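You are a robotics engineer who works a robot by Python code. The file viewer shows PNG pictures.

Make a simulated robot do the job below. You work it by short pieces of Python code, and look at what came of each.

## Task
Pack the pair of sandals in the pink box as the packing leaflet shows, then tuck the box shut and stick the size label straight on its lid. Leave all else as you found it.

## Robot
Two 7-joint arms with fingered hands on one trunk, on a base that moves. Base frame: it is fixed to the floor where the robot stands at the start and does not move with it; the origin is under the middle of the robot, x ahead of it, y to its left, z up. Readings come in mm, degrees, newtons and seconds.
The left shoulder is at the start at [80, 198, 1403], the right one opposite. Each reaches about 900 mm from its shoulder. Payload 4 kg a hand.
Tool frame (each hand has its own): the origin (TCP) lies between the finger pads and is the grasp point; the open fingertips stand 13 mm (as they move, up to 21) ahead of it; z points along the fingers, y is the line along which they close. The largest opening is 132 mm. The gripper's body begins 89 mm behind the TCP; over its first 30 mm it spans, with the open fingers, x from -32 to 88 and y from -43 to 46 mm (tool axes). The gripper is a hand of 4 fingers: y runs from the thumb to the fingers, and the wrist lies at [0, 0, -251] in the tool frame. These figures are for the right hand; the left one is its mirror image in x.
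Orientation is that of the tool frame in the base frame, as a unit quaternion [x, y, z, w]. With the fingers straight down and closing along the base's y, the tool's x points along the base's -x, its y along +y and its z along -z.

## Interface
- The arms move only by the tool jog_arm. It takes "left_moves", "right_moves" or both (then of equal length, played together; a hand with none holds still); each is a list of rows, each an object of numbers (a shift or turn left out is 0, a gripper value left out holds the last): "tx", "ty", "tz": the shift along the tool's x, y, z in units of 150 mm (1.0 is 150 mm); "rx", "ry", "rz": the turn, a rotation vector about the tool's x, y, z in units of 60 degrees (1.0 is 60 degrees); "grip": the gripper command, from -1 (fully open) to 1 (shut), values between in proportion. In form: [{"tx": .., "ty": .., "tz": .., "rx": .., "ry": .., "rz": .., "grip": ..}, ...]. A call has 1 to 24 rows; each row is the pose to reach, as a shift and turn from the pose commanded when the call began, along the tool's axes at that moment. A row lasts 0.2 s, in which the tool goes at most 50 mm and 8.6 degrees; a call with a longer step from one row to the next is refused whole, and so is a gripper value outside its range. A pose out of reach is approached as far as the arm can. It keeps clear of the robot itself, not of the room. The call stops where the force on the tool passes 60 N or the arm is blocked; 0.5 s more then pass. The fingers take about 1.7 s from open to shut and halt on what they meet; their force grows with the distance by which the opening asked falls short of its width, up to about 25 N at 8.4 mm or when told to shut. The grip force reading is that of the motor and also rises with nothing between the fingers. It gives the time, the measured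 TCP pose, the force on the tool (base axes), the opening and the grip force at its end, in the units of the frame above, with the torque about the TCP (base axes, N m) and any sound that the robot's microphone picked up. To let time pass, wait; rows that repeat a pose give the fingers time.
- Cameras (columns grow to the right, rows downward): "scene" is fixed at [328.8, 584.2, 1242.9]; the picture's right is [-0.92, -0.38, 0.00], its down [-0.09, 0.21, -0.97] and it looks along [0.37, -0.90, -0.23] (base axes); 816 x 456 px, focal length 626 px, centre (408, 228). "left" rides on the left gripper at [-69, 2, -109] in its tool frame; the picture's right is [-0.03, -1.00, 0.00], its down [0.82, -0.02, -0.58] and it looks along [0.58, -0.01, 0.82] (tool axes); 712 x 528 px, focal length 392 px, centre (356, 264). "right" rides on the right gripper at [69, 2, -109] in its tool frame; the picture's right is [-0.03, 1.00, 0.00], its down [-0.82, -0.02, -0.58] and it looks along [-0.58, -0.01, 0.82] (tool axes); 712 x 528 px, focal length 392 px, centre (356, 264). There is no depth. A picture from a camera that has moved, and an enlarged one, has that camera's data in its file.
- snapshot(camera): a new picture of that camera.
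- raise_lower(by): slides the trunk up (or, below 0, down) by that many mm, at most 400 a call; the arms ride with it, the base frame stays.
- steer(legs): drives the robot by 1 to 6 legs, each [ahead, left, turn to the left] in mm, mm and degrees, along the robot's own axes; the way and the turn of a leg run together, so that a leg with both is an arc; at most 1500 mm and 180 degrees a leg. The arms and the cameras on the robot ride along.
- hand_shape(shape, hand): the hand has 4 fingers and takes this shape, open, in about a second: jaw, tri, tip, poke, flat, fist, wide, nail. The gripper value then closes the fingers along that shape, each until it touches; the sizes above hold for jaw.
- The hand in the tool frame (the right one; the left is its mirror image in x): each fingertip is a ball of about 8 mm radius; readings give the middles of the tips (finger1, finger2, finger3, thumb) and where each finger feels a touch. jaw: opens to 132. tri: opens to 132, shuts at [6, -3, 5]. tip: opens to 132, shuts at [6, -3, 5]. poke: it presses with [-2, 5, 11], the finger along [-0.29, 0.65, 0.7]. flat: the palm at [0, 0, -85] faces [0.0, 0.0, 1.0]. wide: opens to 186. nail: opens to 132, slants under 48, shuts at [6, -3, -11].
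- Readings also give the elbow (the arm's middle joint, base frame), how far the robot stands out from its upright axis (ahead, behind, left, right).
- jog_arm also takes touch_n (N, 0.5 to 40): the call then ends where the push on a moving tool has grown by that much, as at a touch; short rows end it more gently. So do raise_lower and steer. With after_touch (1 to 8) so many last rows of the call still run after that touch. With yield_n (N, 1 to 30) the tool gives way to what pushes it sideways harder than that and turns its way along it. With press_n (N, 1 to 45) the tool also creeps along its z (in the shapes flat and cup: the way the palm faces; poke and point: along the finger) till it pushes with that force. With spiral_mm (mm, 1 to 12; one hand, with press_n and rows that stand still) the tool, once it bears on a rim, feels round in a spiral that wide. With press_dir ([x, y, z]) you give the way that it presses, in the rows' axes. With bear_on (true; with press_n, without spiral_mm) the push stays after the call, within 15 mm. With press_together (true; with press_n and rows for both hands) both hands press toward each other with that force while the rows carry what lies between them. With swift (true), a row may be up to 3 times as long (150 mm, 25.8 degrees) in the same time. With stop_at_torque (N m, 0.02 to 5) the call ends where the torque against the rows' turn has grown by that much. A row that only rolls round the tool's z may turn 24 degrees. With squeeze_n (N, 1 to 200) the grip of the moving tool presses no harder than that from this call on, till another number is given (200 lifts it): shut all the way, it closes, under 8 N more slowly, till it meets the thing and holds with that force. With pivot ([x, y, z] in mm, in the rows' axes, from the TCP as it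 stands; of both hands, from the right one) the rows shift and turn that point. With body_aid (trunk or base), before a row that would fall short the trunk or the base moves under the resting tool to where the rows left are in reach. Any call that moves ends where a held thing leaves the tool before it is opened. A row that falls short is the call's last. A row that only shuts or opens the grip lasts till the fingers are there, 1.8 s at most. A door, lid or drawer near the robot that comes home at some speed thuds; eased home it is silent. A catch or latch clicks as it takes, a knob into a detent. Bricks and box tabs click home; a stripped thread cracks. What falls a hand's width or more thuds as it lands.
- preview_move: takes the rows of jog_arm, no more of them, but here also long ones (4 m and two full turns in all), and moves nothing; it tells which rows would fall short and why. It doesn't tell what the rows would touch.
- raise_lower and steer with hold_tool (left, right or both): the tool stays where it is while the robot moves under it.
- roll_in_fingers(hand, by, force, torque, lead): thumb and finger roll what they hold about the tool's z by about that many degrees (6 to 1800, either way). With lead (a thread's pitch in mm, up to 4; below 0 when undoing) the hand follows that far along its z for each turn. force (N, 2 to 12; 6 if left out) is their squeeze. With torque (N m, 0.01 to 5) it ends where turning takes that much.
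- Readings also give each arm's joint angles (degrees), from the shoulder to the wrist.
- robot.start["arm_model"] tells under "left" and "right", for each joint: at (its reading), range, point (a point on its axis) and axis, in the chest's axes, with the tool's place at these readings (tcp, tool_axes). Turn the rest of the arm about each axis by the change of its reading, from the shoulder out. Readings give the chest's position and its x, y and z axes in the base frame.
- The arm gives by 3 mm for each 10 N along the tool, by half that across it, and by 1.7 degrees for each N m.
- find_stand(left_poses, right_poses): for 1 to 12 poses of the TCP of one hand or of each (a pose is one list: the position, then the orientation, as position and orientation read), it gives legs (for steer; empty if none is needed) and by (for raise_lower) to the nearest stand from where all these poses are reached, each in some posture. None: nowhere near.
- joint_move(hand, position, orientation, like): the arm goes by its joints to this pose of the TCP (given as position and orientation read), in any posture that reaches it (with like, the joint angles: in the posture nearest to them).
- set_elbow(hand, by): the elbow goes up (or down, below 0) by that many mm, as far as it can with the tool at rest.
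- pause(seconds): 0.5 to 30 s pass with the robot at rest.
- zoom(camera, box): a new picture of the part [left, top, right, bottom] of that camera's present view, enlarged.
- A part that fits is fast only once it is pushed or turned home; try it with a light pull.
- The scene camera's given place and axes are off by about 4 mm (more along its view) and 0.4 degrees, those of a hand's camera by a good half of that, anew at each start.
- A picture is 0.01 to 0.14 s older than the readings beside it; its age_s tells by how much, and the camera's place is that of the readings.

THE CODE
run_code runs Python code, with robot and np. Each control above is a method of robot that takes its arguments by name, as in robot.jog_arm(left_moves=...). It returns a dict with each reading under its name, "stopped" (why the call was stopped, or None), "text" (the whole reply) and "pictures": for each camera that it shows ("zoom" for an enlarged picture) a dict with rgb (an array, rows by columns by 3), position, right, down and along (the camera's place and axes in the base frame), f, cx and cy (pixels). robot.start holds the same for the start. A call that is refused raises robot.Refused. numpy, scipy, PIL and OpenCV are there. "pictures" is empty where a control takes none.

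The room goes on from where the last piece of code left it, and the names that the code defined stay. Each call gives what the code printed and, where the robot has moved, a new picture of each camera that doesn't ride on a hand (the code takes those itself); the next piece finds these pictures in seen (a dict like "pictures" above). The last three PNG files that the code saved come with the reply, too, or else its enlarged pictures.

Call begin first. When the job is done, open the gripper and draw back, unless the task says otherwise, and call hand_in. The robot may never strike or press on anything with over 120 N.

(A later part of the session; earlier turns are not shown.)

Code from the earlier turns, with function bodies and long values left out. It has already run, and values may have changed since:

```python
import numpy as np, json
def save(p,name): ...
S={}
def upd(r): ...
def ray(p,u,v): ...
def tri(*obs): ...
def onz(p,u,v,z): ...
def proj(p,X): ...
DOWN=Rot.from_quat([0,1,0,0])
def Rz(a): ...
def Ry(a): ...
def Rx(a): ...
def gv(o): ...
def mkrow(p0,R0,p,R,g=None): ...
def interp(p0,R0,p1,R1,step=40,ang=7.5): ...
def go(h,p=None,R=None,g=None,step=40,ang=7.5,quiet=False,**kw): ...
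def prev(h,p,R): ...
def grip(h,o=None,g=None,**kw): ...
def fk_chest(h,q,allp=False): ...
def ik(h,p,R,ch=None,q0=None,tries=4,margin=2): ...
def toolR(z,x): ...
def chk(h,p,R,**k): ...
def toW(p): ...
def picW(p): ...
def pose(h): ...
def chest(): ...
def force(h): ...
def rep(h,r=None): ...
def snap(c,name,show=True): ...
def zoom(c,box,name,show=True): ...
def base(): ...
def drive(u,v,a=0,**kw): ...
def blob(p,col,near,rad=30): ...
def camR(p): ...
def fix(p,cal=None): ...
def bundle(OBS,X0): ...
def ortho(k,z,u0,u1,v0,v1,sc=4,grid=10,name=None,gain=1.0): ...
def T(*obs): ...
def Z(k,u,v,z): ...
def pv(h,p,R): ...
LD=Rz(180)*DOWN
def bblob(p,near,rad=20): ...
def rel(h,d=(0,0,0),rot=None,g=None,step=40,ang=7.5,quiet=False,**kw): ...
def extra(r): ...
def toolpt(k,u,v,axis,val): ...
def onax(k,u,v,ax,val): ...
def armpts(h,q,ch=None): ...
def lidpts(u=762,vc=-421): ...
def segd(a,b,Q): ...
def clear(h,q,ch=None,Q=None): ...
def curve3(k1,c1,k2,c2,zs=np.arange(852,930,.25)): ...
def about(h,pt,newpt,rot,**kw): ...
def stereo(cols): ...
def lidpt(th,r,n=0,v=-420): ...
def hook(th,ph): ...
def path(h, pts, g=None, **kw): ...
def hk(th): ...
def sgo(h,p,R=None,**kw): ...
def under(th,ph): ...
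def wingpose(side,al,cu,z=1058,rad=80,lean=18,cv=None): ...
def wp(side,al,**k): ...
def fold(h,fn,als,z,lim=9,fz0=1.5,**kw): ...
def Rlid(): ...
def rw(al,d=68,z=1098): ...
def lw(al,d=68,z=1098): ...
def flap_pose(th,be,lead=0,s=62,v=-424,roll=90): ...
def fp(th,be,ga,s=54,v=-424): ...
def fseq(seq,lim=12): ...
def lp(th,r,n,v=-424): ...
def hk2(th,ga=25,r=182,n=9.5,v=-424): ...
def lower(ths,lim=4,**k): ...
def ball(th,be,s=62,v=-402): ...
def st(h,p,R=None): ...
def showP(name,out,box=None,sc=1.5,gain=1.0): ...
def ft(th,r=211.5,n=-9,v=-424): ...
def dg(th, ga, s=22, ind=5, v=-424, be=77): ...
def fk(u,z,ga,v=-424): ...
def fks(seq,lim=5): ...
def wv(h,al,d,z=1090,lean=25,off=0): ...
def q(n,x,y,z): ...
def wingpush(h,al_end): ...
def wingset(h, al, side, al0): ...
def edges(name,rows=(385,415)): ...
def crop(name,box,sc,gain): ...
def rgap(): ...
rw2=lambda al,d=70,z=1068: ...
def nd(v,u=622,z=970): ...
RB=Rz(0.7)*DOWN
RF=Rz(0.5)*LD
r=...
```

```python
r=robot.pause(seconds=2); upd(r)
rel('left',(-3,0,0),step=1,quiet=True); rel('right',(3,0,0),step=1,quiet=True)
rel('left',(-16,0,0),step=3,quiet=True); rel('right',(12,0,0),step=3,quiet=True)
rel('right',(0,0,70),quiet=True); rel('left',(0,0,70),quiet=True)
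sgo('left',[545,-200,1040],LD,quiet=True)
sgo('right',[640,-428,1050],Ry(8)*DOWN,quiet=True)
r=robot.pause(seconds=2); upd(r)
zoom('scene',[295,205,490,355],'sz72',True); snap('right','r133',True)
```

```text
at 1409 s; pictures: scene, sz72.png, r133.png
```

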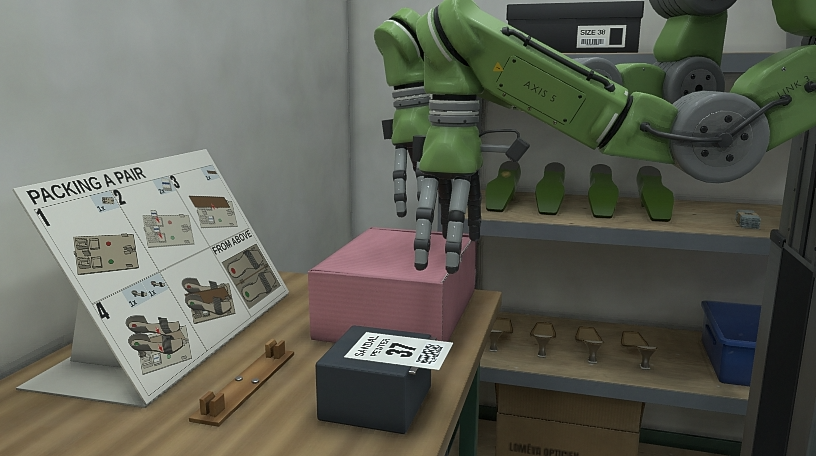

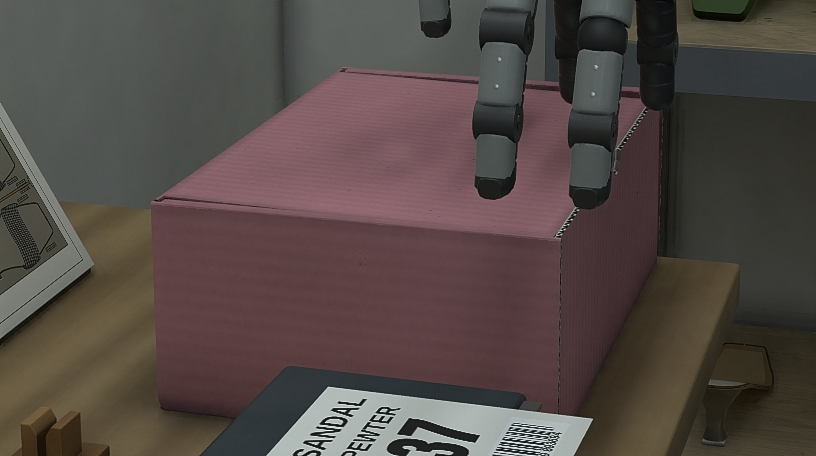

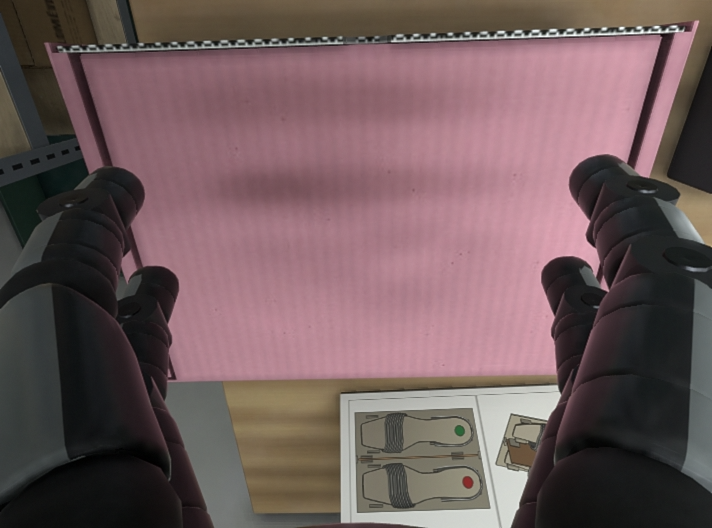

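```python
sgo('right',[620,-520,1060],DOWN,quiet=True)
drive(110,-330,0)
sgo('left',[580,-125,1020],LD)
snap('left','l140',True); zoom('scene',[310,310,470,440],'sz73',True)
```

```text
base [ 105.2 -330.2    0.3] None
left pos [ 581.2 -127.2 1020.1] z [-0.006, 0.004, -1.0] y [0.001, -1.0, -0.004] F [-0.1  0.3 -0.2] M [-0.01, -0.02, -0.01] open 131.3 gf 0.0 stop None
at 1413 s; pictures: scene, l140.png, sz73.png
```

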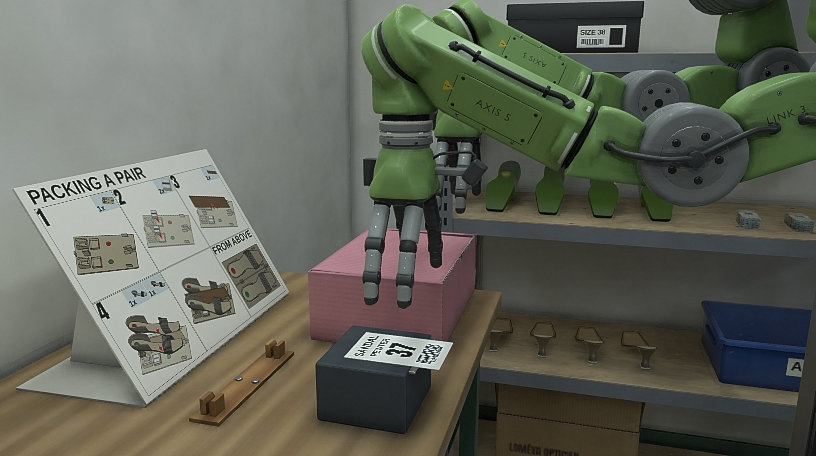

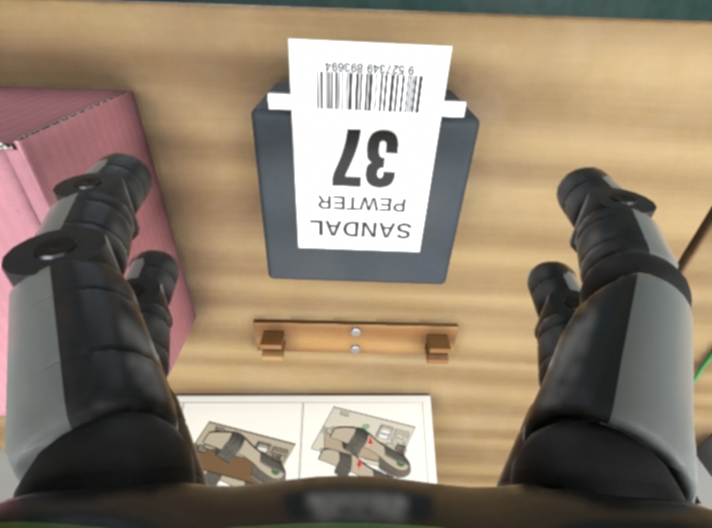

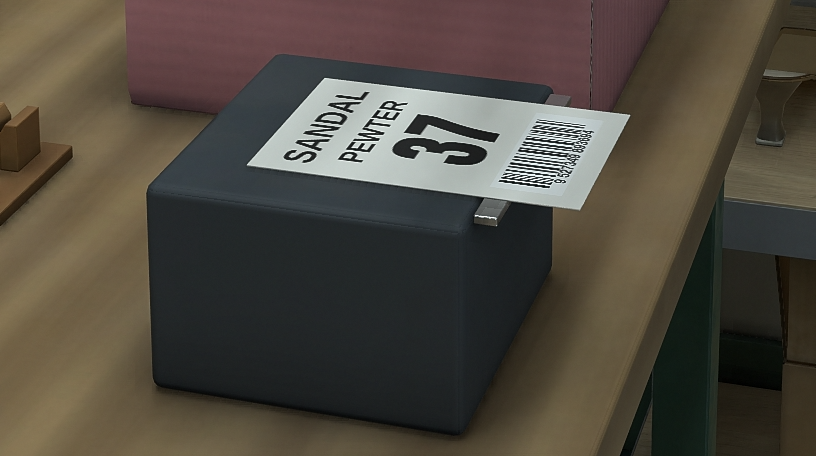

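```python
C={'FR':T(('l140',288.5,38),('sz73',630,114)),'FL':T(('l140',452.5,46),('sz73',581,210)),'BL':T(('l140',420.5,252),('sz73',246,165)),'BR':T(('l140',297.5,248),('sz73',324,78))}
for k,v in C.items(): print(k,v)
print('bar front L',T(('l140',466,102),('sz73',496,218)),'bar rear L',T(('l140',464,118),('sz73',475,216)))
c={k:v[0] for k,v in C.items()}
print('width',np.linalg.norm(c['FR']-c['FL']),np.linalg.norm(c['BR']-c['BL']),'len',np.linalg.norm(c['FR']-c['BR']),np.linalg.norm(c['FL']-c['BL']))
d=(c['BR']+c['BL'])/2-(c['FR']+c['FL'])/2; print('yaw',np.degrees(np.arctan2(d[1],d[0])))
print('box front top',onax('r133',52,45,2,958.5),onax('r133',696,21,2,958.5),'rear',onax('r133',175,380,2,957),onax('r133',555,376,2,957))
```

```text
FR (array([ 530.3, -162.9,  923.4]), [1.2, 1.2])
FL (array([531.1, -87.4, 922.5]), [1.5, 1.5])
BL (array([645.3, -88.1, 923.4]), [0.5, 0.5])
BR (array([ 644.6, -164.9,  923.3]), [0.6, 0.6])
bar front L (array([555.9, -76.2, 921.7]), [1.0, 1.0]) bar rear L (array([563.2, -75.9, 921.8]), [1.4, 1.4])
width 75.4592086079252 76.7709116147591 len 114.2909699423012 114.19274904473727
yaw -0.6944172253545372
box front top [ 570.1 -568.1  958.5] [ 570.  -279.6  958.5] rear [ 773.6 -562.   957. ] [ 777.  -299.6  957. ]
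at 1413 s; pictures: none, as the robot has not moved
```

```python
def lab(u,v,z,ga,yaw=0):
    R=Rz(yaw)*Ry(-ga)*Rz(-90)*LD
    return np.array([u,v,z])-R.apply([0,0,4.5]),R
SEQ=[(490,-125,923,88),(542,-125,923,88),(530,-125,980,80),(560,-270,1030,70),(640,-424,1040,62),(640,-424,1005,62)]
print(S['left_joint angles'],chest()[0])
for bu,bv,bz in ((20,-250,1310),(20,-200,1310),(50,-200,1310),(20,-130,1310),(20,-250,1370),(-20,-250,1290)):
    ch=(np.array([bu,bv,float(bz)]),np.eye(3)); q_=np.array([-40,-21,23,85,77,50,79.]); print(bu,bv,bz)
    for a in SEQ:
        p,R=lab(*a); e,q_=ik('left',p,R,ch=ch,q0=q_,tries=2); print('    ',p.round(0),round(float(e),1),q_.round(0).astype(int).tolist(),np.array(armpts('left',q_,ch)).round(0)[3].tolist())
```

```text
[0.1, -19.4, 75.3, 60.0, 112.0, 156.9, 21.5] [ 110.9 -329.9 1393.4]
20 -250 1310
     [ 486. -125.  923.] 0.0 [-28, -41, 18, 104, 69, 34, 96] [-26.0, 15.0, 1015.0]
     [ 538. -125.  923.] 0.0 [-21, -34, 20, 98, 74, 25, 95] [7.0, -16.0, 999.0]
     [ 526. -125.  981.] 0.0 [-22, -55, 52, 97, 113, 30, 53] [-6.0, -10.0, 1045.0]
     [ 556. -270. 1032.] 0.0 [-45, -38, 68, 80, 111, 69, 32] [106.0, -59.0, 1051.0]
     [ 636. -424. 1042.] 0.0 [-50, 7, 54, 47, 111, 79, 29] [220.0, -195.0, 1096.0]
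     [ 636. -424. 1007.] 0.0 [-50, 7, 51, 46, 110, 76, 34] [217.0, -192.0, 1085.0]
20 -200 1310
     [ 486. -125.  923.] 0.0 [-42, -38, 21, 99, 72, 49, 86] [13.0, 75.0, 1006.0]
     [ 538. -125.  923.] 0.0 [-33, -31, 22, 94, 76, 39, 86] [35.0, 40.0, 995.0]
     [ 526. -125.  981.] 0.0 [-34, -44, 41, 101, 105, 45, 52] [25.0, 49.0, 1020.0]
     [ 556. -270. 1032.] 0.0 [-51, -23, 54, 82, 105, 77, 29] [132.0, -43.0, 1030.0]
     [ 636. -424. 1042.] 0.0 [-53, 22, 38, 49, 107, 82, 31] [234.0, -183.0, 1100.0]
     [ 636. -424. 1007.] 0.0 [-53, 22, 34, 48, 107, 78, 36] [231.0, -179.0, 1089.0]
50 -200 1310
     [ 486. -125.  923.] 0.0 [-49, -41, 21, 102, 70, 58, 84] [42.0, 100.0, 1013.0]
     [ 538. -125.  923.] 0.0 [-38, -35, 22, 97, 74, 44, 86] [50.0, 59.0, 1001.0]
     [ 526. -125.  981.] 0.0 [-39, -47, 38, 106, 100, 50, 55] [41.0, 70.0, 1024.0]
     [ 556. -270. 1032.] 0.0 [-55, -25, 52, 87, 102, 82, 29] [150.0, -31.0, 1025.0]
     [ 636. -424. 1042.] 0.0 [-56, 18, 39, 54, 105, 86, 29] [247.0, -177.0, 1087.0]
     [ 636. -424. 1007.] 0.0 [-56, 17, 35, 53, 105, 82, 35] [244.0, -173.0, 1077.0]
20 -130 1310
     [ 486. -125.  923.] 0.0 [-55, -29, 23, 92, 72, 64, 77] [61.0, 122.0, 993.0]
     [ 538. -125.  923.] 0.0 [-46, -24, 23, 87, 75, 53, 79] [76.0, 92.0, 988.0]
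     [ 526. -125.  981.] 0.0 [-47, -33, 36, 97, 96, 60, 51] [69.0, 100.0, 1004.0]
     [ 556. -270. 1032.] 0.0 [-57, -7, 44, 77, 99, 83, 31] [158.0, -23.0, 1030.0]
     [ 636. -424. 1042.] 0.0 [-57, 42, 20, 39, 104, 80, 41] [249.0, -166.0, 1138.0]
     [ 636. -424. 1007.] 0.0 [-57, 43, 16, 37, 103, 76, 47] [248.0, -165.0, 1131.0]
20 -250 1370
     [ 486. -125.  923.] 0.0 [-28, -34, 12, 94, 53, 37, 113] [-11.0, 7.0, 1062.0]
     [ 538. -125.  923.] 0.0 [-21, -27, 12, 89, 52, 29, 117] [21.0, -22.0, 1049.0]
     [ 526. -125.  981.] 0.0 [-22, -51, 48, 87, 94, 26, 77] [1.0, -12.0, 1096.0]
     [ 556. -270. 1032.] 0.0 [-45, -39, 66, 72, 107, 61, 45] [101.0, -54.0, 1107.0]
     [ 636. -424. 1042.] 0.0 [-50, 6, 52, 41, 110, 72, 40] [216.0, -190.0, 1145.0]
     [ 636. -424. 1007.] 0.0 [-50, 8, 47, 40, 109, 68, 45] [216.0, -190.0, 1136.0]
-20 -250 1290
     [ 486. -125.  923.] 0.0 [-23, -38, 23, 102, 80, 26, 88] [-45.0, -9.0, 986.0]
     [ 538. -125.  923.] 0.0 [-18, -31, 26, 93, 87, 21, 84] [-3.0, -32.0, 976.0]
     [ 526. -125.  981.] 0.0 [-18, -50, 56, 92, 126, 30, 39] [-14.0, -28.0, 1019.0]
     [ 556. -270. 1032.] 0.0 [-40, -31, 69, 75, 116, 68, 26] [92.0, -80.0, 1035.0]
     [ 636. -424. 1042.] 0.0 [-46, 16, 51, 43, 114, 77, 27] [207.0, -207.0, 1094.0]
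     [ 636. -424. 1007.] 0.0 [-46, 15, 47, 42, 113, 73, 32] [204.0, -204.0, 1082.0]
at 1413 s; pictures: none, as the robot has not moved
```

```python
sgo('right',[565,-690,1095],DOWN,g=1,quiet=True)
sgo('left',[570,-260,1090],Ry(-15)*LD,g=gv(30),quiet=True)
drive(20,-200,0)
r=robot.raise_lower(by=float(1312-chest()[0][2])); upd(r); print(chest()[0]); rep('left'); rep('right')
sgo('left',[490,-125,1010],Ry(-50)*Rz(-50)*LD,quiet=True)
p,R=lab(485,-125,975,78); sgo('left',p,R,quiet=True)
p,R=lab(490,-125,925,88,-0.6); sgo('left',p,R,step=20,touch_n=4)
zoom('scene',[380,280,560,420],'sz74',True); snap('left','l141',True)
```

```text
base [  19.5 -199.5    0.7] None
[  23.8 -200.4 1315.2]
left pos [ 482.7 -123.7 1006.4] z [0.256, -0.001, -0.967] y [-0.002, -1.0, 0.001] F [-0.4  0.4  0. ] M [-0.01, -0.02, -0.03] open 28.9 gf 0.0 stop None
right pos [ 487.3 -461.3  998.6] z [0.008, 0.002, -1.0] y [-0.009, 1.0, 0.001] F [-0.2  0.2 -0.2] M [0.03, -0.05, -0.01] open 0.1 gf 25.4 stop None
left pos [ 484.4 -123.9  924.7] z [0.999, -0.008, -0.039] y [-0.039, -0.001, -0.999] F [ 0.9 -0.1 -0.2] M [0.01, -0.03, 0.02] open 28.9 gf 0.0 stop None
at 1429 s; pictures: scene, sz74.png, l141.png
```

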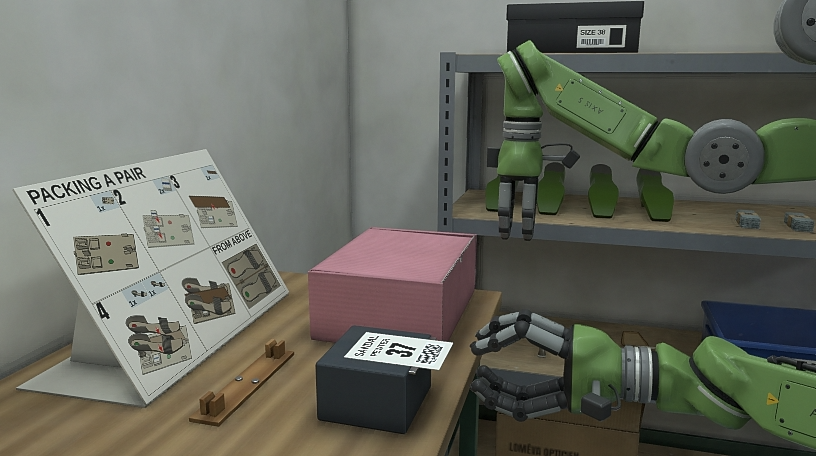

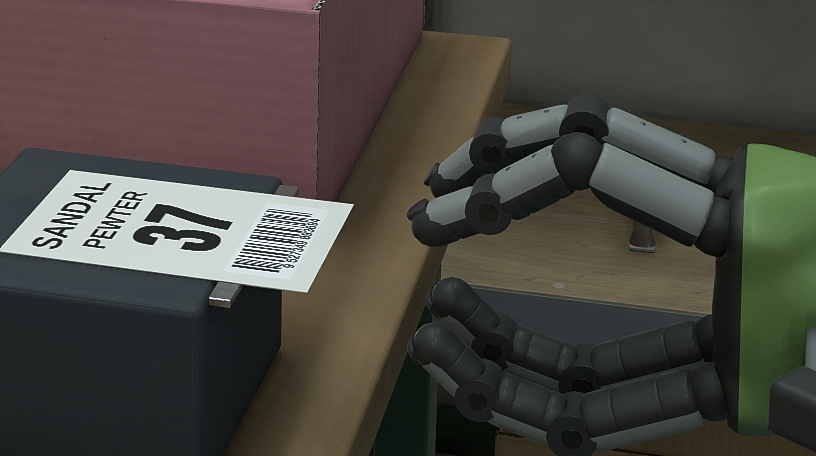

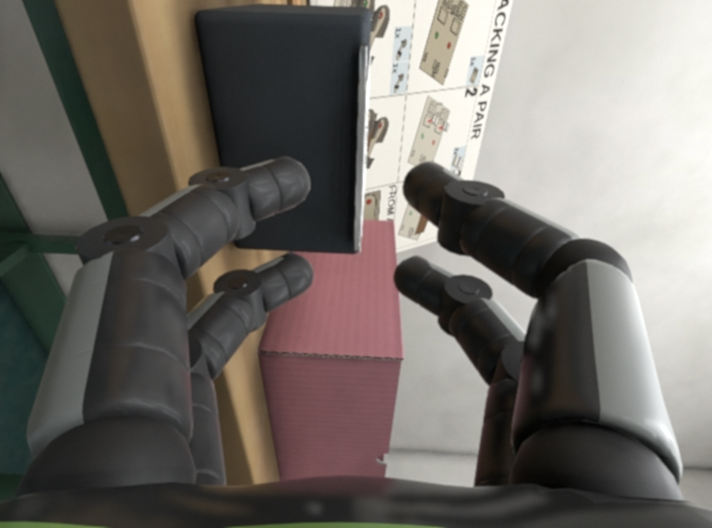

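```python
zoom('left',[320,30,410,270],'lz141',False); showP('lz141','v1',box=(250,0,460,528),sc=1.6)
p,R=lab(541,-125.2,923.5,89,-0.6); go('left',p,R,step=8,touch_n=3)
grip('left',12)
zoom('scene',[380,310,500,410],'sz75',True); snap('left','l142',True)
```

```text
left pos [ 538.6 -124.1  924.2] z [1.0, -0.016, -0.015] y [-0.015, 0.002, -1.0] F [ 0.1 -0.1  0.3] M [-0.01, 0.02, -0.04] open 28.9 gf 0.0 stop None
left pos [ 538.3 -124.2  924.5] z [1.0, -0.017, -0.014] y [-0.014, 0.001, -1.0] F [-0.  -0.2 -0.4] M [0.01, -0.01, 0.0] open 10.9 gf 0.0 stop None
at 1432 s; pictures: scene, v1.png, sz75.png, l142.png
```

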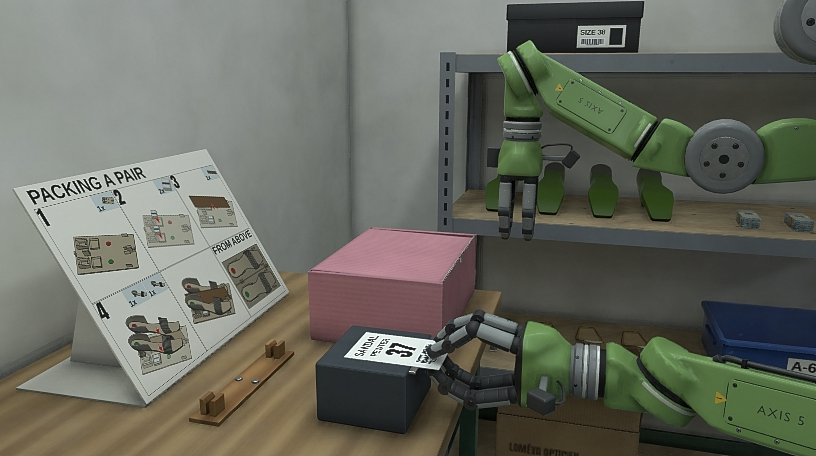

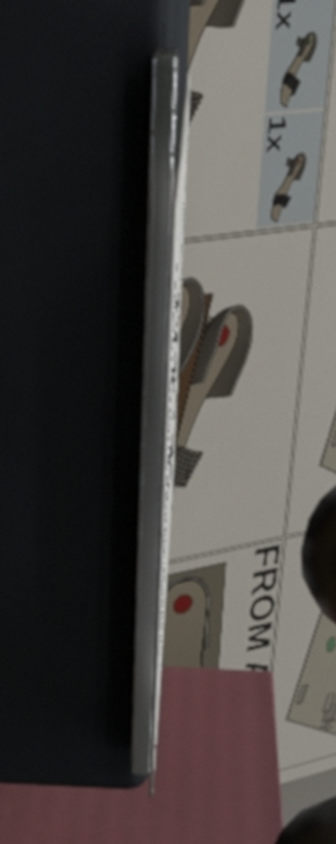

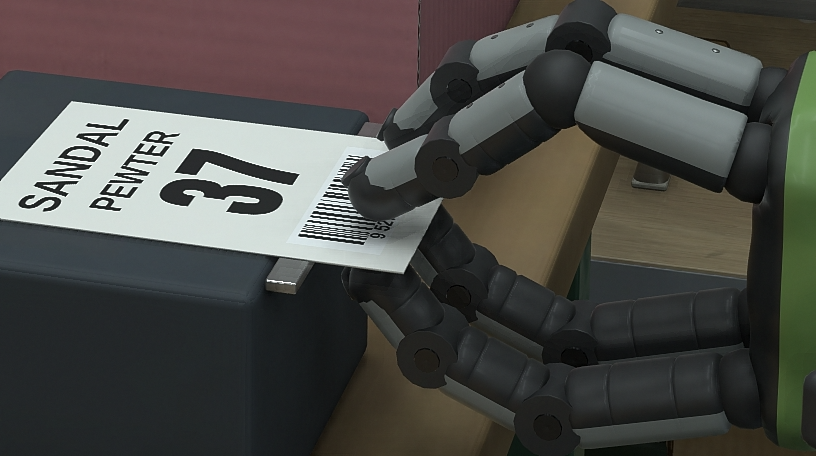

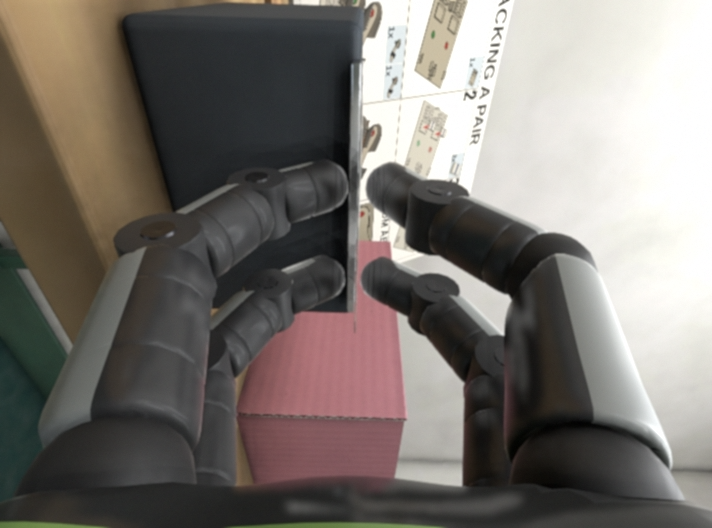

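```python
grip('left',g=1,squeeze_n=200)
for d in ((-1,0,2),(-2,0,3),(-3,0,4),(-4,0,5)):
    rel('left',d,step=1.5,quiet=True); print(pose('left')[0].round(1),force('left').round(1),S['left_moment'],S['left_opening'],S.get('stopped'))
    if np.linalg.norm(force('left'))>8: break
zoom('scene',[310,290,500,440],'sz76',True); snap('left','l143',True)
```

```text
> left_touch: [[-19.2, -0.8, 3.5], [18.1, -2.1, 3.8], [19.3, -2.5, 4.0], [-17.7, -2.4, 6.2]]
left pos [ 538.4 -124.2  924.5] z [1.0, -0.017, -0.014] y [-0.014, 0.001, -1.0] F [0.  0.2 0.4] M [-0.01, 0.01, -0.01] open 0.0 gf 24.8 stop None
[ 537.6 -126.6  927.7] [ 0.1  0.4 -0.8] [0.0, -0.02, 0.0] 0.4 None
[ 535.8 -126.   930.2] [1.1 0.5 0.1] [-0.03, 0.0, -0.02] 0.4 None
[ 531.3 -126.1  933.4] [0.1 0.2 0. ] [0.0, -0.01, -0.05] 0.4 None
[ 528.6 -126.4  940.4] [-0.1 -0.5  0.3] [-0.01, -0.02, 0.0] 0.4 None
at 1438 s; pictures: scene, sz76.png, l143.png
```

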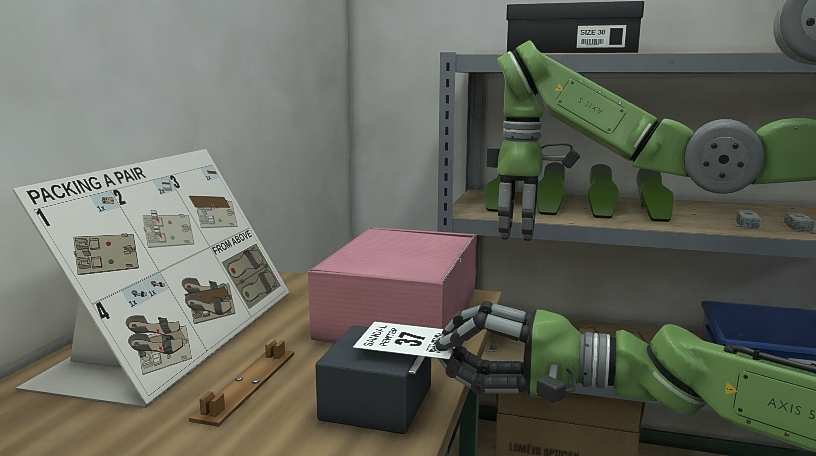

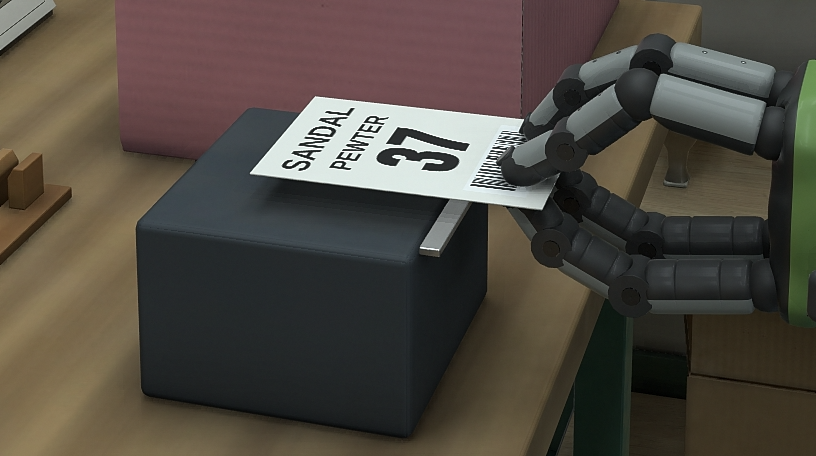

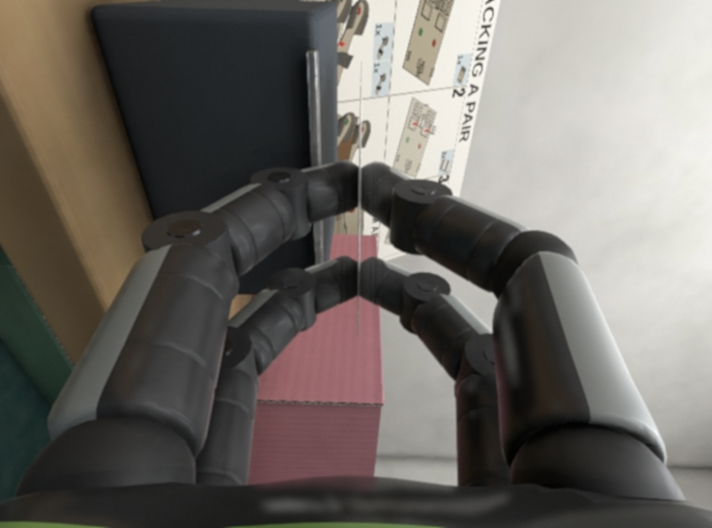

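```python
p,R=lab(528,-126,990,82,-0.6); sgo('left',p,R,step=20,quiet=True)
p,R=lab(540,-135,1050,68,-0.6); sgo('left',p,R,step=20,quiet=True)
sgo('right',[540,-490,1060],DOWN,g=-1,quiet=True)
drive(25,-275,0); rep('left'); rep('right'); print(chest()[0])
RS=Rz(90)*DOWN
sgo('right',[620,-570,1070],Rz(45)*DOWN,quiet=True)
sgo('right',[685,-560,1070],Rz(90)*Ry(-8)*DOWN)
p,R=lab(641,-425,1045,62,0); print(pv('left',p,R))
```

```text
NOT MOVED right hand would fall short: row 1 (row 1: joint 3, 6 at its end (1 is at the shoulder); short by 54.0 mm and 0.0 degrees; the last pose is in reach with the trunk moved by 50.0 mm; with body_aid the robot looks for a place from which the rows are in reach)
Traceback (most recent call last):
  File "code278", line 3, in <module>
    sgo('right',[540,-490,1060],DOWN,g=-1,quiet=True)
    ~~~^^^^^^^^^^^^^^^^^^^^^^^^^^^^^^^^^^^^^^^^^^^^^^
  File "code126", line 5, in sgo
    if 'short' in t: print('NOT MOVED',t);raise RuntimeError('reach')
                                          ^^^^^^^^^^^^^^^^^^^^^^^^^^^
RuntimeError: reach
at 1440 s; pictures: scene
```

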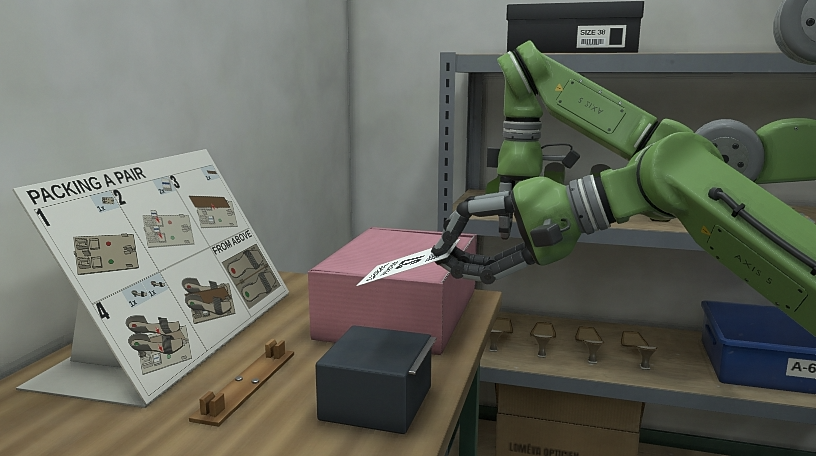

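```python
r=robot.raise_lower(by=60); upd(r)
drive(25,-275,0); rep('left'); rep('right'); print(chest()[0])
sgo('right',[600,-560,1060],Rz(40)*Ry(-5)*DOWN,g=-1,quiet=True)
sgo('right',[680,-565,1060],Rz(90)*Ry(-8)*DOWN)
p,R=lab(641,-425,1045,62,0); print(pv('left',p,R))
```

```text
> left_touch: [[-19.0, -0.9, 4.5], [19.1, -2.1, 3.8], [19.1, -1.1, 4.5], [-17.7, -1.1, 3.8]]
   > left_touch: [[-19.5, -1.1, 4.5], [17.9, -2.1, 3.9], [18.9, -1.1, 4.9], [-18.0, -1.5, 3.6]]
base [  25.5 -280.8   -0.1] None
left pos [ 539.  -225.4 1111.2] z [0.925, -0.019, -0.38] y [-0.379, 0.016, -0.925] F [ 0.8  0.4 -0.4] M [0.01, -0.0, 0.0] open 0.2 gf 25.1 stop None
right pos [ 486.5 -548.8 1057.3] z [0.006, 0.004, -1.0] y [0.003, 1.0, 0.004] F [-0.7 -0.8  0.6] M [0.02, -0.0, -0.01] open 0.1 gf 24.8 stop None
[  27.4 -283.2 1376.3]
   > left_touch: [[-18.8, -1.2, 3.6], [17.7, -1.8, 4.6], [18.8, -2.3, 4.7], [-18.1, -0.5, 4.0]]
right pos [ 681.2 -564.7 1059.1] z [-0.001, 0.139, -0.99] y [-1.0, -0.005, 0.0] F [ 0.5  0.8 -0.4] M [0.0, 0.01, 0.02] open 131.7 gf 0.0 stop None
every row is in reach
at 1448 s; pictures: scene
```

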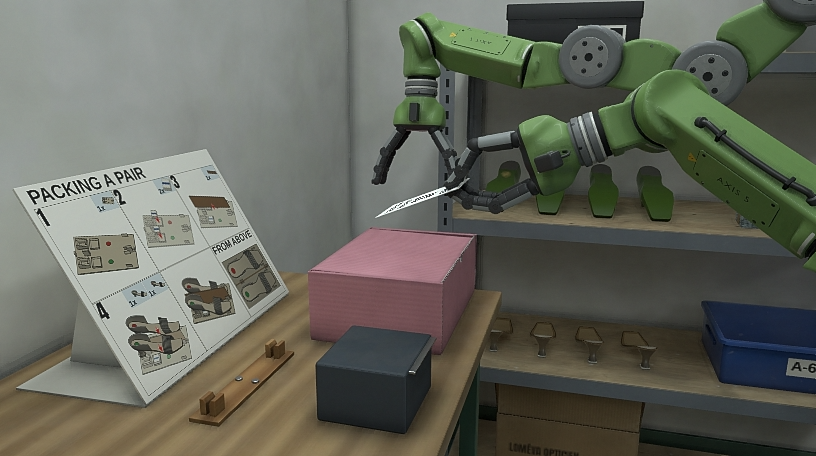

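```python
p,R=lab(600,-340,1075,65,0); sgo('left',p,R,step=25,quiet=True)
p,R=lab(641,-425,1025,63,0); sgo('left',p,R,step=20,touch_n=4)
snap('right','r150',True); zoom('scene',[300,170,500,320],'sz77',True); snap('left','l150',True)
```

```text
> left_touch: [[-18.6, -1.0, 3.9], [18.5, -1.3, 3.9], [19.5, -1.7, 3.5], [-18.0, -1.1, 3.7]]
left pos [ 636.4 -424.6 1028. ] z [0.89, -0.005, -0.456] y [-0.456, 0.003, -0.89] F [-0.1  0.4 -0.2] M [0.01, -0.0, 0.0] open 0.2 gf 25.0 stop None
at 1454 s; pictures: scene, r150.png, sz77.png, l150.png
```

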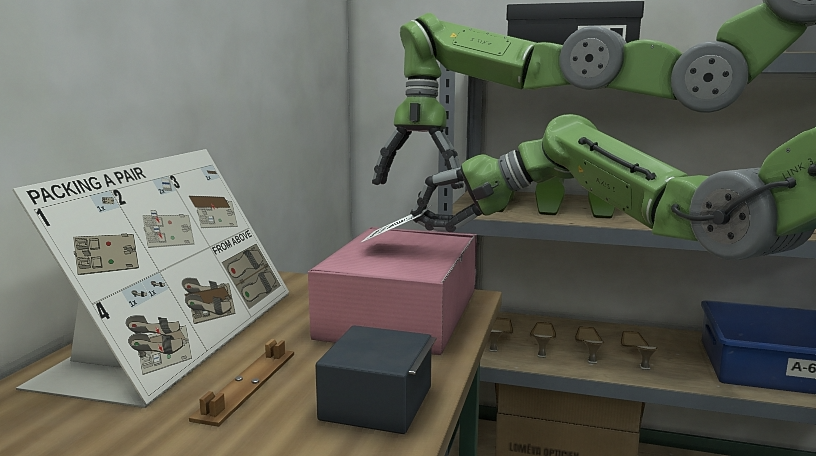

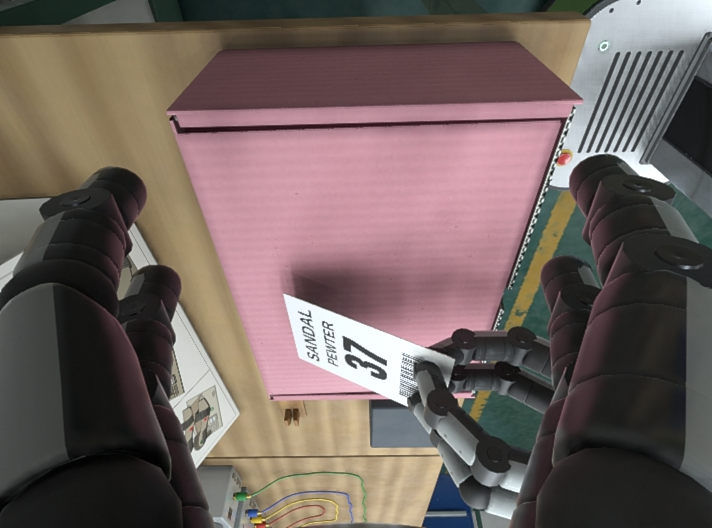

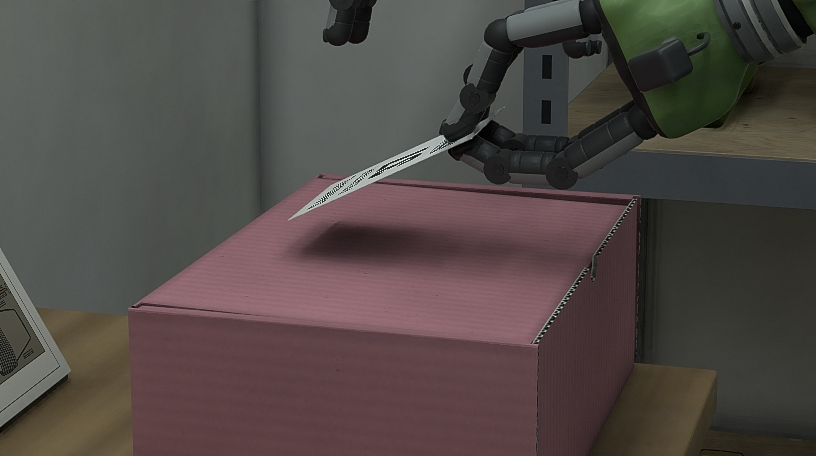

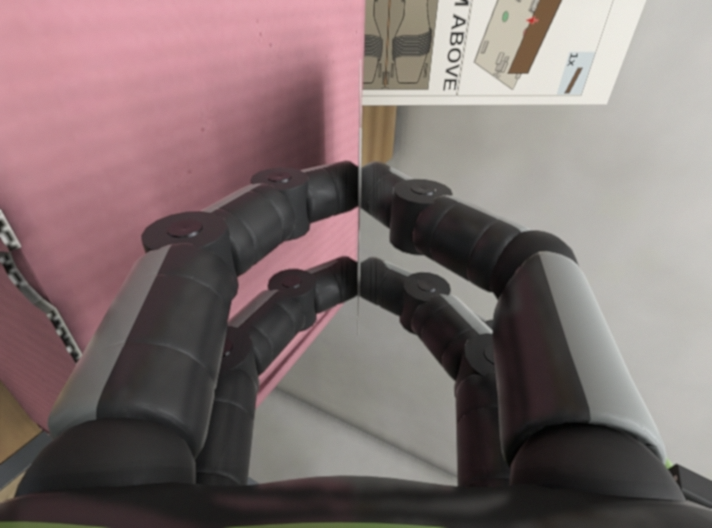

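```python
fl,e=T(('r150',299.5,358),('sz77',288,220)); print('far left',fl,e)
fr=onax('r150',284.5,294,2,fl[2]); print('far right',fr,'width',np.linalg.norm(fl-fr),'far-edge yaw',np.degrees(np.arctan2(fr[0]-fl[0],fl[1]-fr[1])))
nr=onax('r150',455,360,2,fl[2]+114.3*np.sin(np.radians(27.1))); print('near right',nr,'side yaw',np.degrees(np.arctan2(fr[1]-nr[1],fr[0]-nr[0])))
a=onax('r150',168,111,2,958); b=onax('r150',582,101,2,958); print('box right edge',a,b,np.degrees(np.arctan2(a[1]-b[1],a[0]-b[0])))
a=onax('r150',176,135,2,957); b=onax('r150',271,394,2,957); print('box rear edge',a,b,np.degrees(np.arctan2(a[0]-b[0],b[1]-a[1])))
a=onax('r150',573,110,2,958.5); b=onax('r150',513,285,2,958.5); print('box front edge',a,b,np.degrees(np.arctan2(a[0]-b[0],b[1]-a[1])))
print('left edge',onax('r150',272,400,2,958),onax('r150',476,398,2,958))
```

```text
far left [ 730.2 -387.6  979.6] [0.4, 0.4]
far right [ 730.4 -461.3  979.6] width 73.68774833139774 far-edge yaw 0.16905989849832836
near right [ 629.9 -462.  1031.6] side yaw 0.38571039088309
box right edge [ 774.4 -573.1  958. ] [ 570.5 -572.5  958. ] -0.1799327434661816
box rear edge [ 775.2 -560.2  957. ] [ 772.4 -292.3  957. ] 0.5834274656341796
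box front edge [ 573.6 -568.4  958.5] [ 572.5 -443.4  958.5] 0.5143968947549206
left edge [ 773.  -282.2  958. ] [ 569.  -280.2  958. ]
at 1454 s; pictures: none, as the robot has not moved
```

```python
rel('left',(-0.7,-2.3,-15),step=4,quiet=True)
for i in range(4):
    rel('left',(0,0,-2.3),step=1.5,quiet=True); print(pose('left')[0].round(1),force('left').round(1),S['left_moment'],S.get('stopped'))
zoom('scene',[340,190,490,290],'sz78',True); snap('right','r151',True); snap('left','l151',True)
```

```text
[ 636.2 -425.6 1010.7] [-0.5  0.5  0.7] [0.0, -0.02, 0.05] None
[ 635.3 -426.4 1009.4] [-0.2  0.5  0.1] [-0.04, -0.03, -0.02] None
[ 635.2 -425.8 1005.5] [ 0.5  0.4 -0.1] [0.07, -0.04, 0.01] None
[ 634.9 -425.4 1004.9] [-0.  -0.4  0.5] [0.05, -0.08, 0.0] None
at 1459 s; pictures: scene, sz78.png, r151.png, l151.png
```

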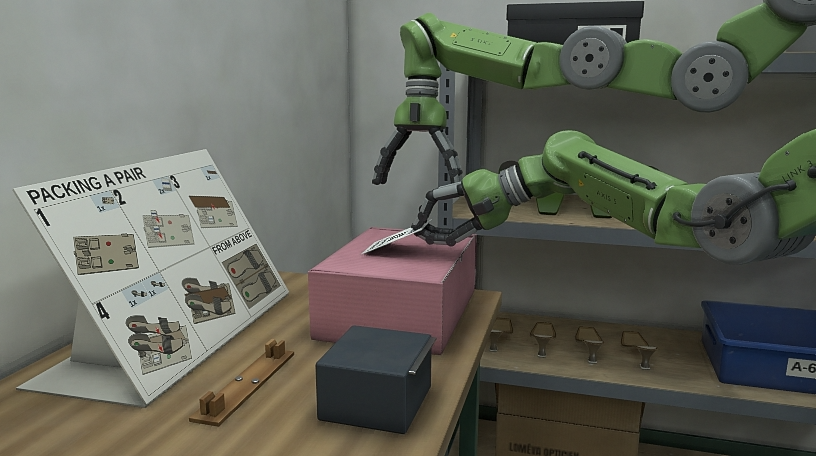

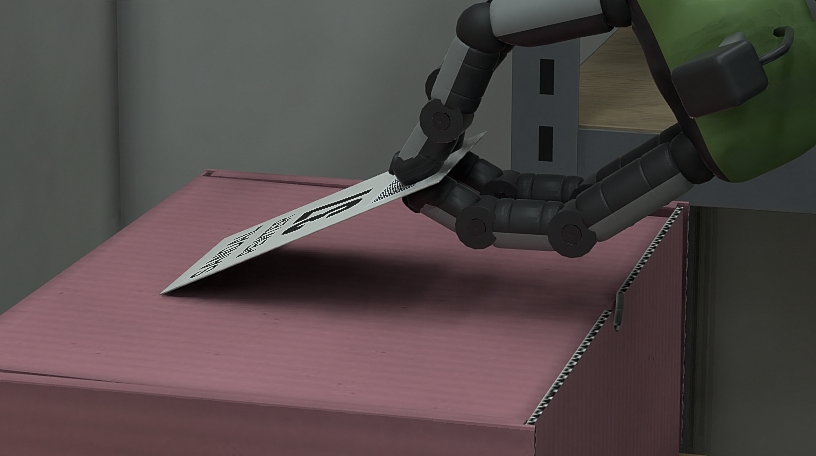

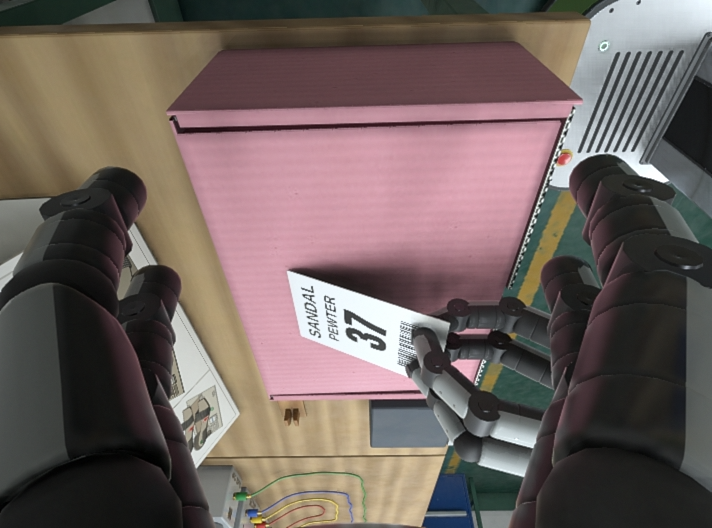

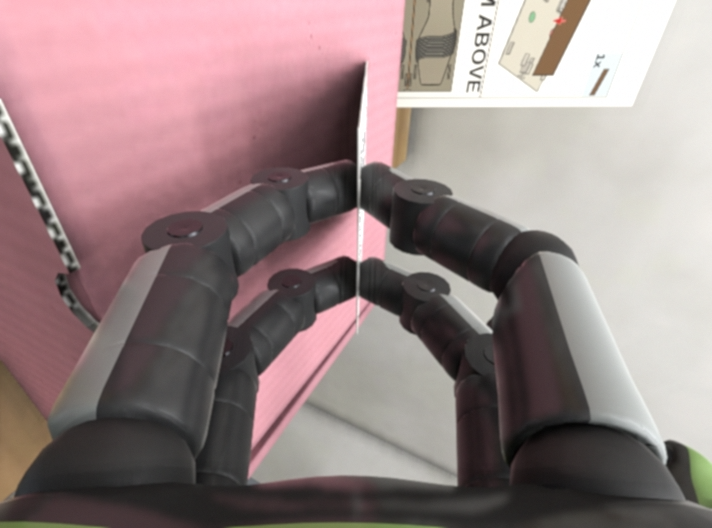

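```python
rel('left',(-3.5,0,-8),step=1.5,quiet=True); print(force('left').round(1),S.get('stopped'))
grip('left',8)
zoom('scene',[340,190,490,290],'sz79',True); snap('right','r152',True)
```

```text
[ 0.5  0.2 -0.7] None
left pos [ 632.8 -426.8  996.6] z [0.89, -0.004, -0.457] y [-0.457, 0.003, -0.89] F [0.3 0.9 0.3] M [0.02, 0.02, -0.03] open 8.4 gf 0.2 stop None
at 1462 s; pictures: scene, sz79.png, r152.png
```

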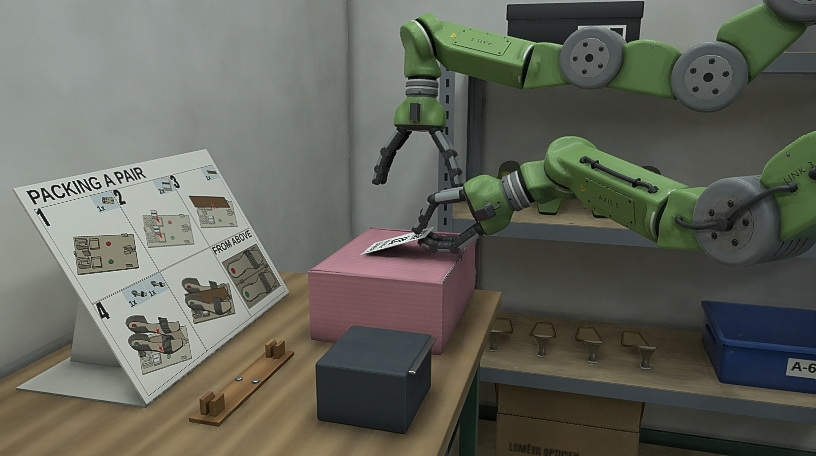

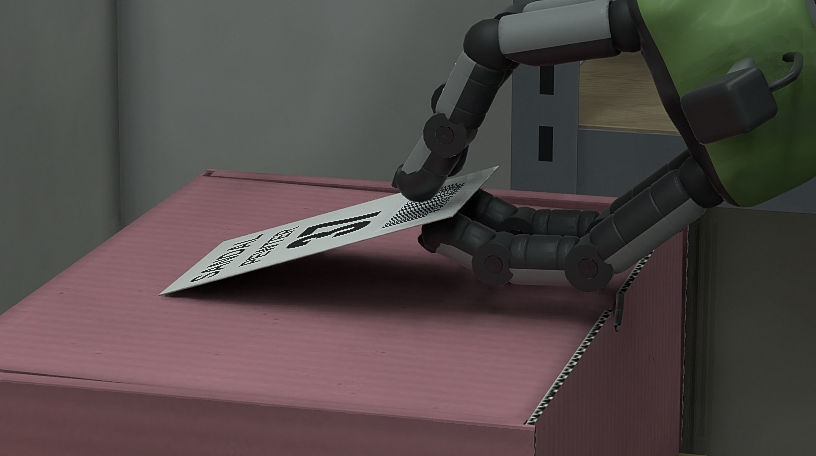

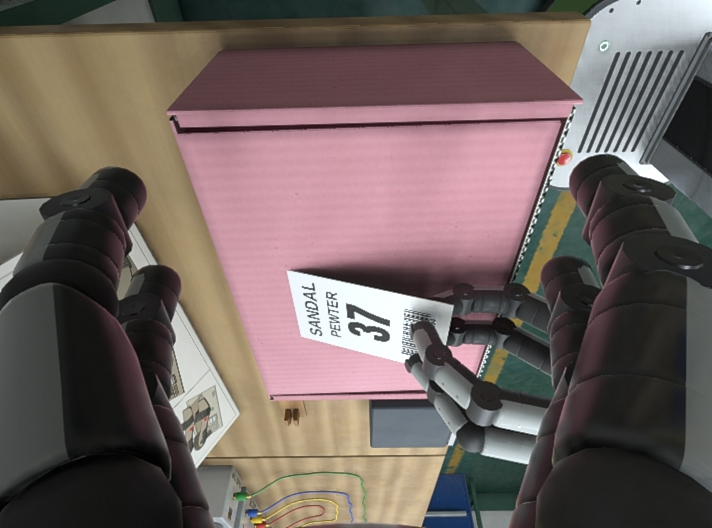

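```python
rel('left',(-40,0,0),step=2,quiet=True); print(force('left').round(1),S.get('stopped'))
rel('left',(-25,0,25),step=10,quiet=True)
zoom('scene',[340,190,490,290],'sz80',True); snap('right','r153',True)
```

```text
[-0.3 -0.7  0.3] None
at 1467 s; pictures: scene, sz80.png, r153.png
```

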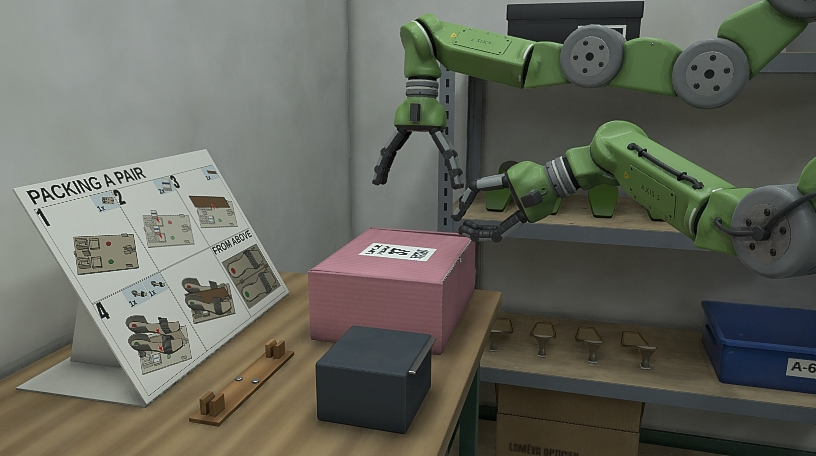

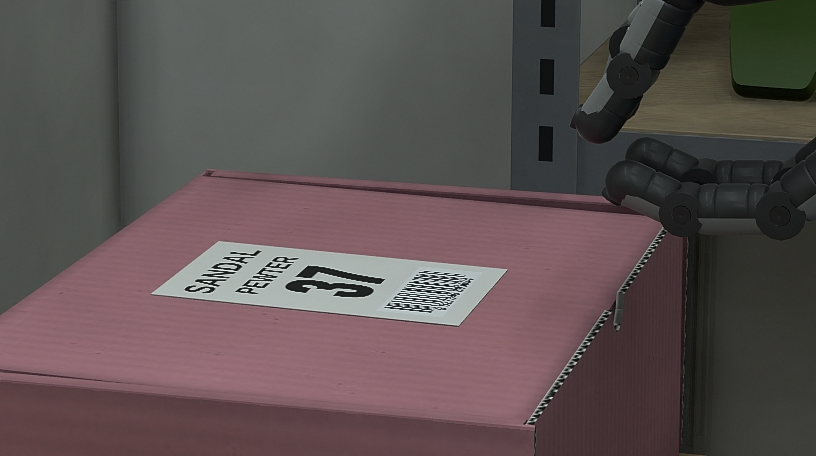

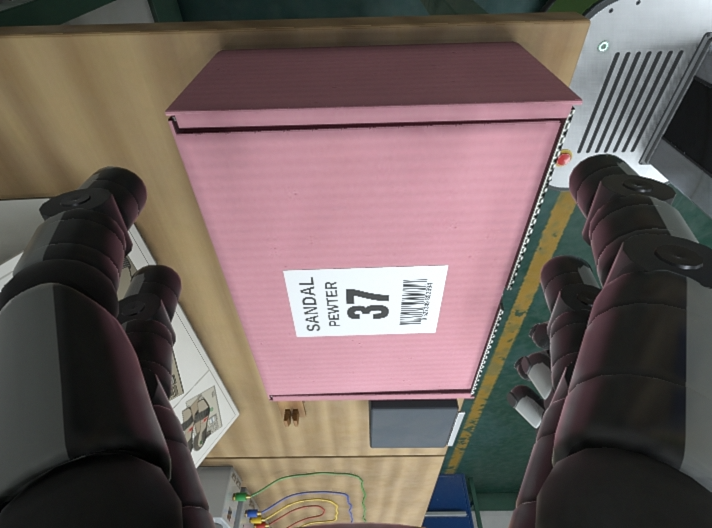

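```python
cs=[onax('r153',*px,2,956.5) for px in ((283.5,271),(297,337),(436,333),(448,265))]
print(np.round(cs,1)); LC=np.mean(cs,0); d=(cs[0]+cs[1])/2-(cs[2]+cs[3])/2; print('centre',LC,'yaw',np.degrees(np.arctan2(d[1],d[0])))
sgo('left',[540,-330,1070],Ry(-45)*Rz(-60)*LD,quiet=True)
sgo('left',[520,-130,1060],Ry(-10)*LD,quiet=True)
sgo('right',[650,-490,1040],Rz(45)*DOWN,g=gv(30),quiet=True)
drive(100,-330,0)
sgo('right',[LC[0],LC[1],1000],DOWN,quiet=True)
def press(u,v,F=10,hold=1.0):
    go('right',[u,v,977],DOWN,step=15,quiet=True)
    go('right',[u,v,964],DOWN,step=2,touch_n=3,quiet=True)
    for i in range(6):
        f=force('right')
        if f[2]>=F-1.5: break
        rel('right',(0,0,-min(2.0,(F-f[2])*0.4)),quiet=True)
    r=robot.pause(seconds=hold); upd(r); print(pose('right')[0].round(1),S['right_mean force'],S.get('right_touch'))
    rel('right',(0,0,14),step=5,quiet=True)
press(LC[0],LC[1],12,2.0)
snap('right','r154',True)
```

```text
[[ 733.9 -460.4  956.5]
 [ 734.3 -384.5  956.5]
 [ 620.1 -386.6  956.5]
 [ 620.5 -462.9  956.5]]
centre [ 677.2 -423.6  956.5] yaw 1.1512178626035887
base [ 101.  -329.7   -0.1] None
   > right_touch: [-, [-23.5, 21.8, 14.9], -, -]
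   > stopped in row 4 (right hand): the force on the tool changed by as much as was asked; the commanded pose now lies on the row's line, as far along as the tool got
right pos [ 679.9 -421.5  974.3] z [0.004, -0.004, -1.0] y [-0.007, 1.0, -0.004] F [-0.4 -0.5  0.2] M [0.02, -0.01, 0.05] open 30.3 gf 0.0 stop stopped in row 4 (right hand): the force on the tool changed by as much as was asked; the commanded pose now lies on the row's line, as far along as the tool got
[ 679.2 -422.5  974.2] [-2.58, -0.79, 11.71] [None, [-19.1, 22.0, 14.2], [-19.6, -21.3, 14.3], None]
at 1485 s; pictures: scene, r154.png
```

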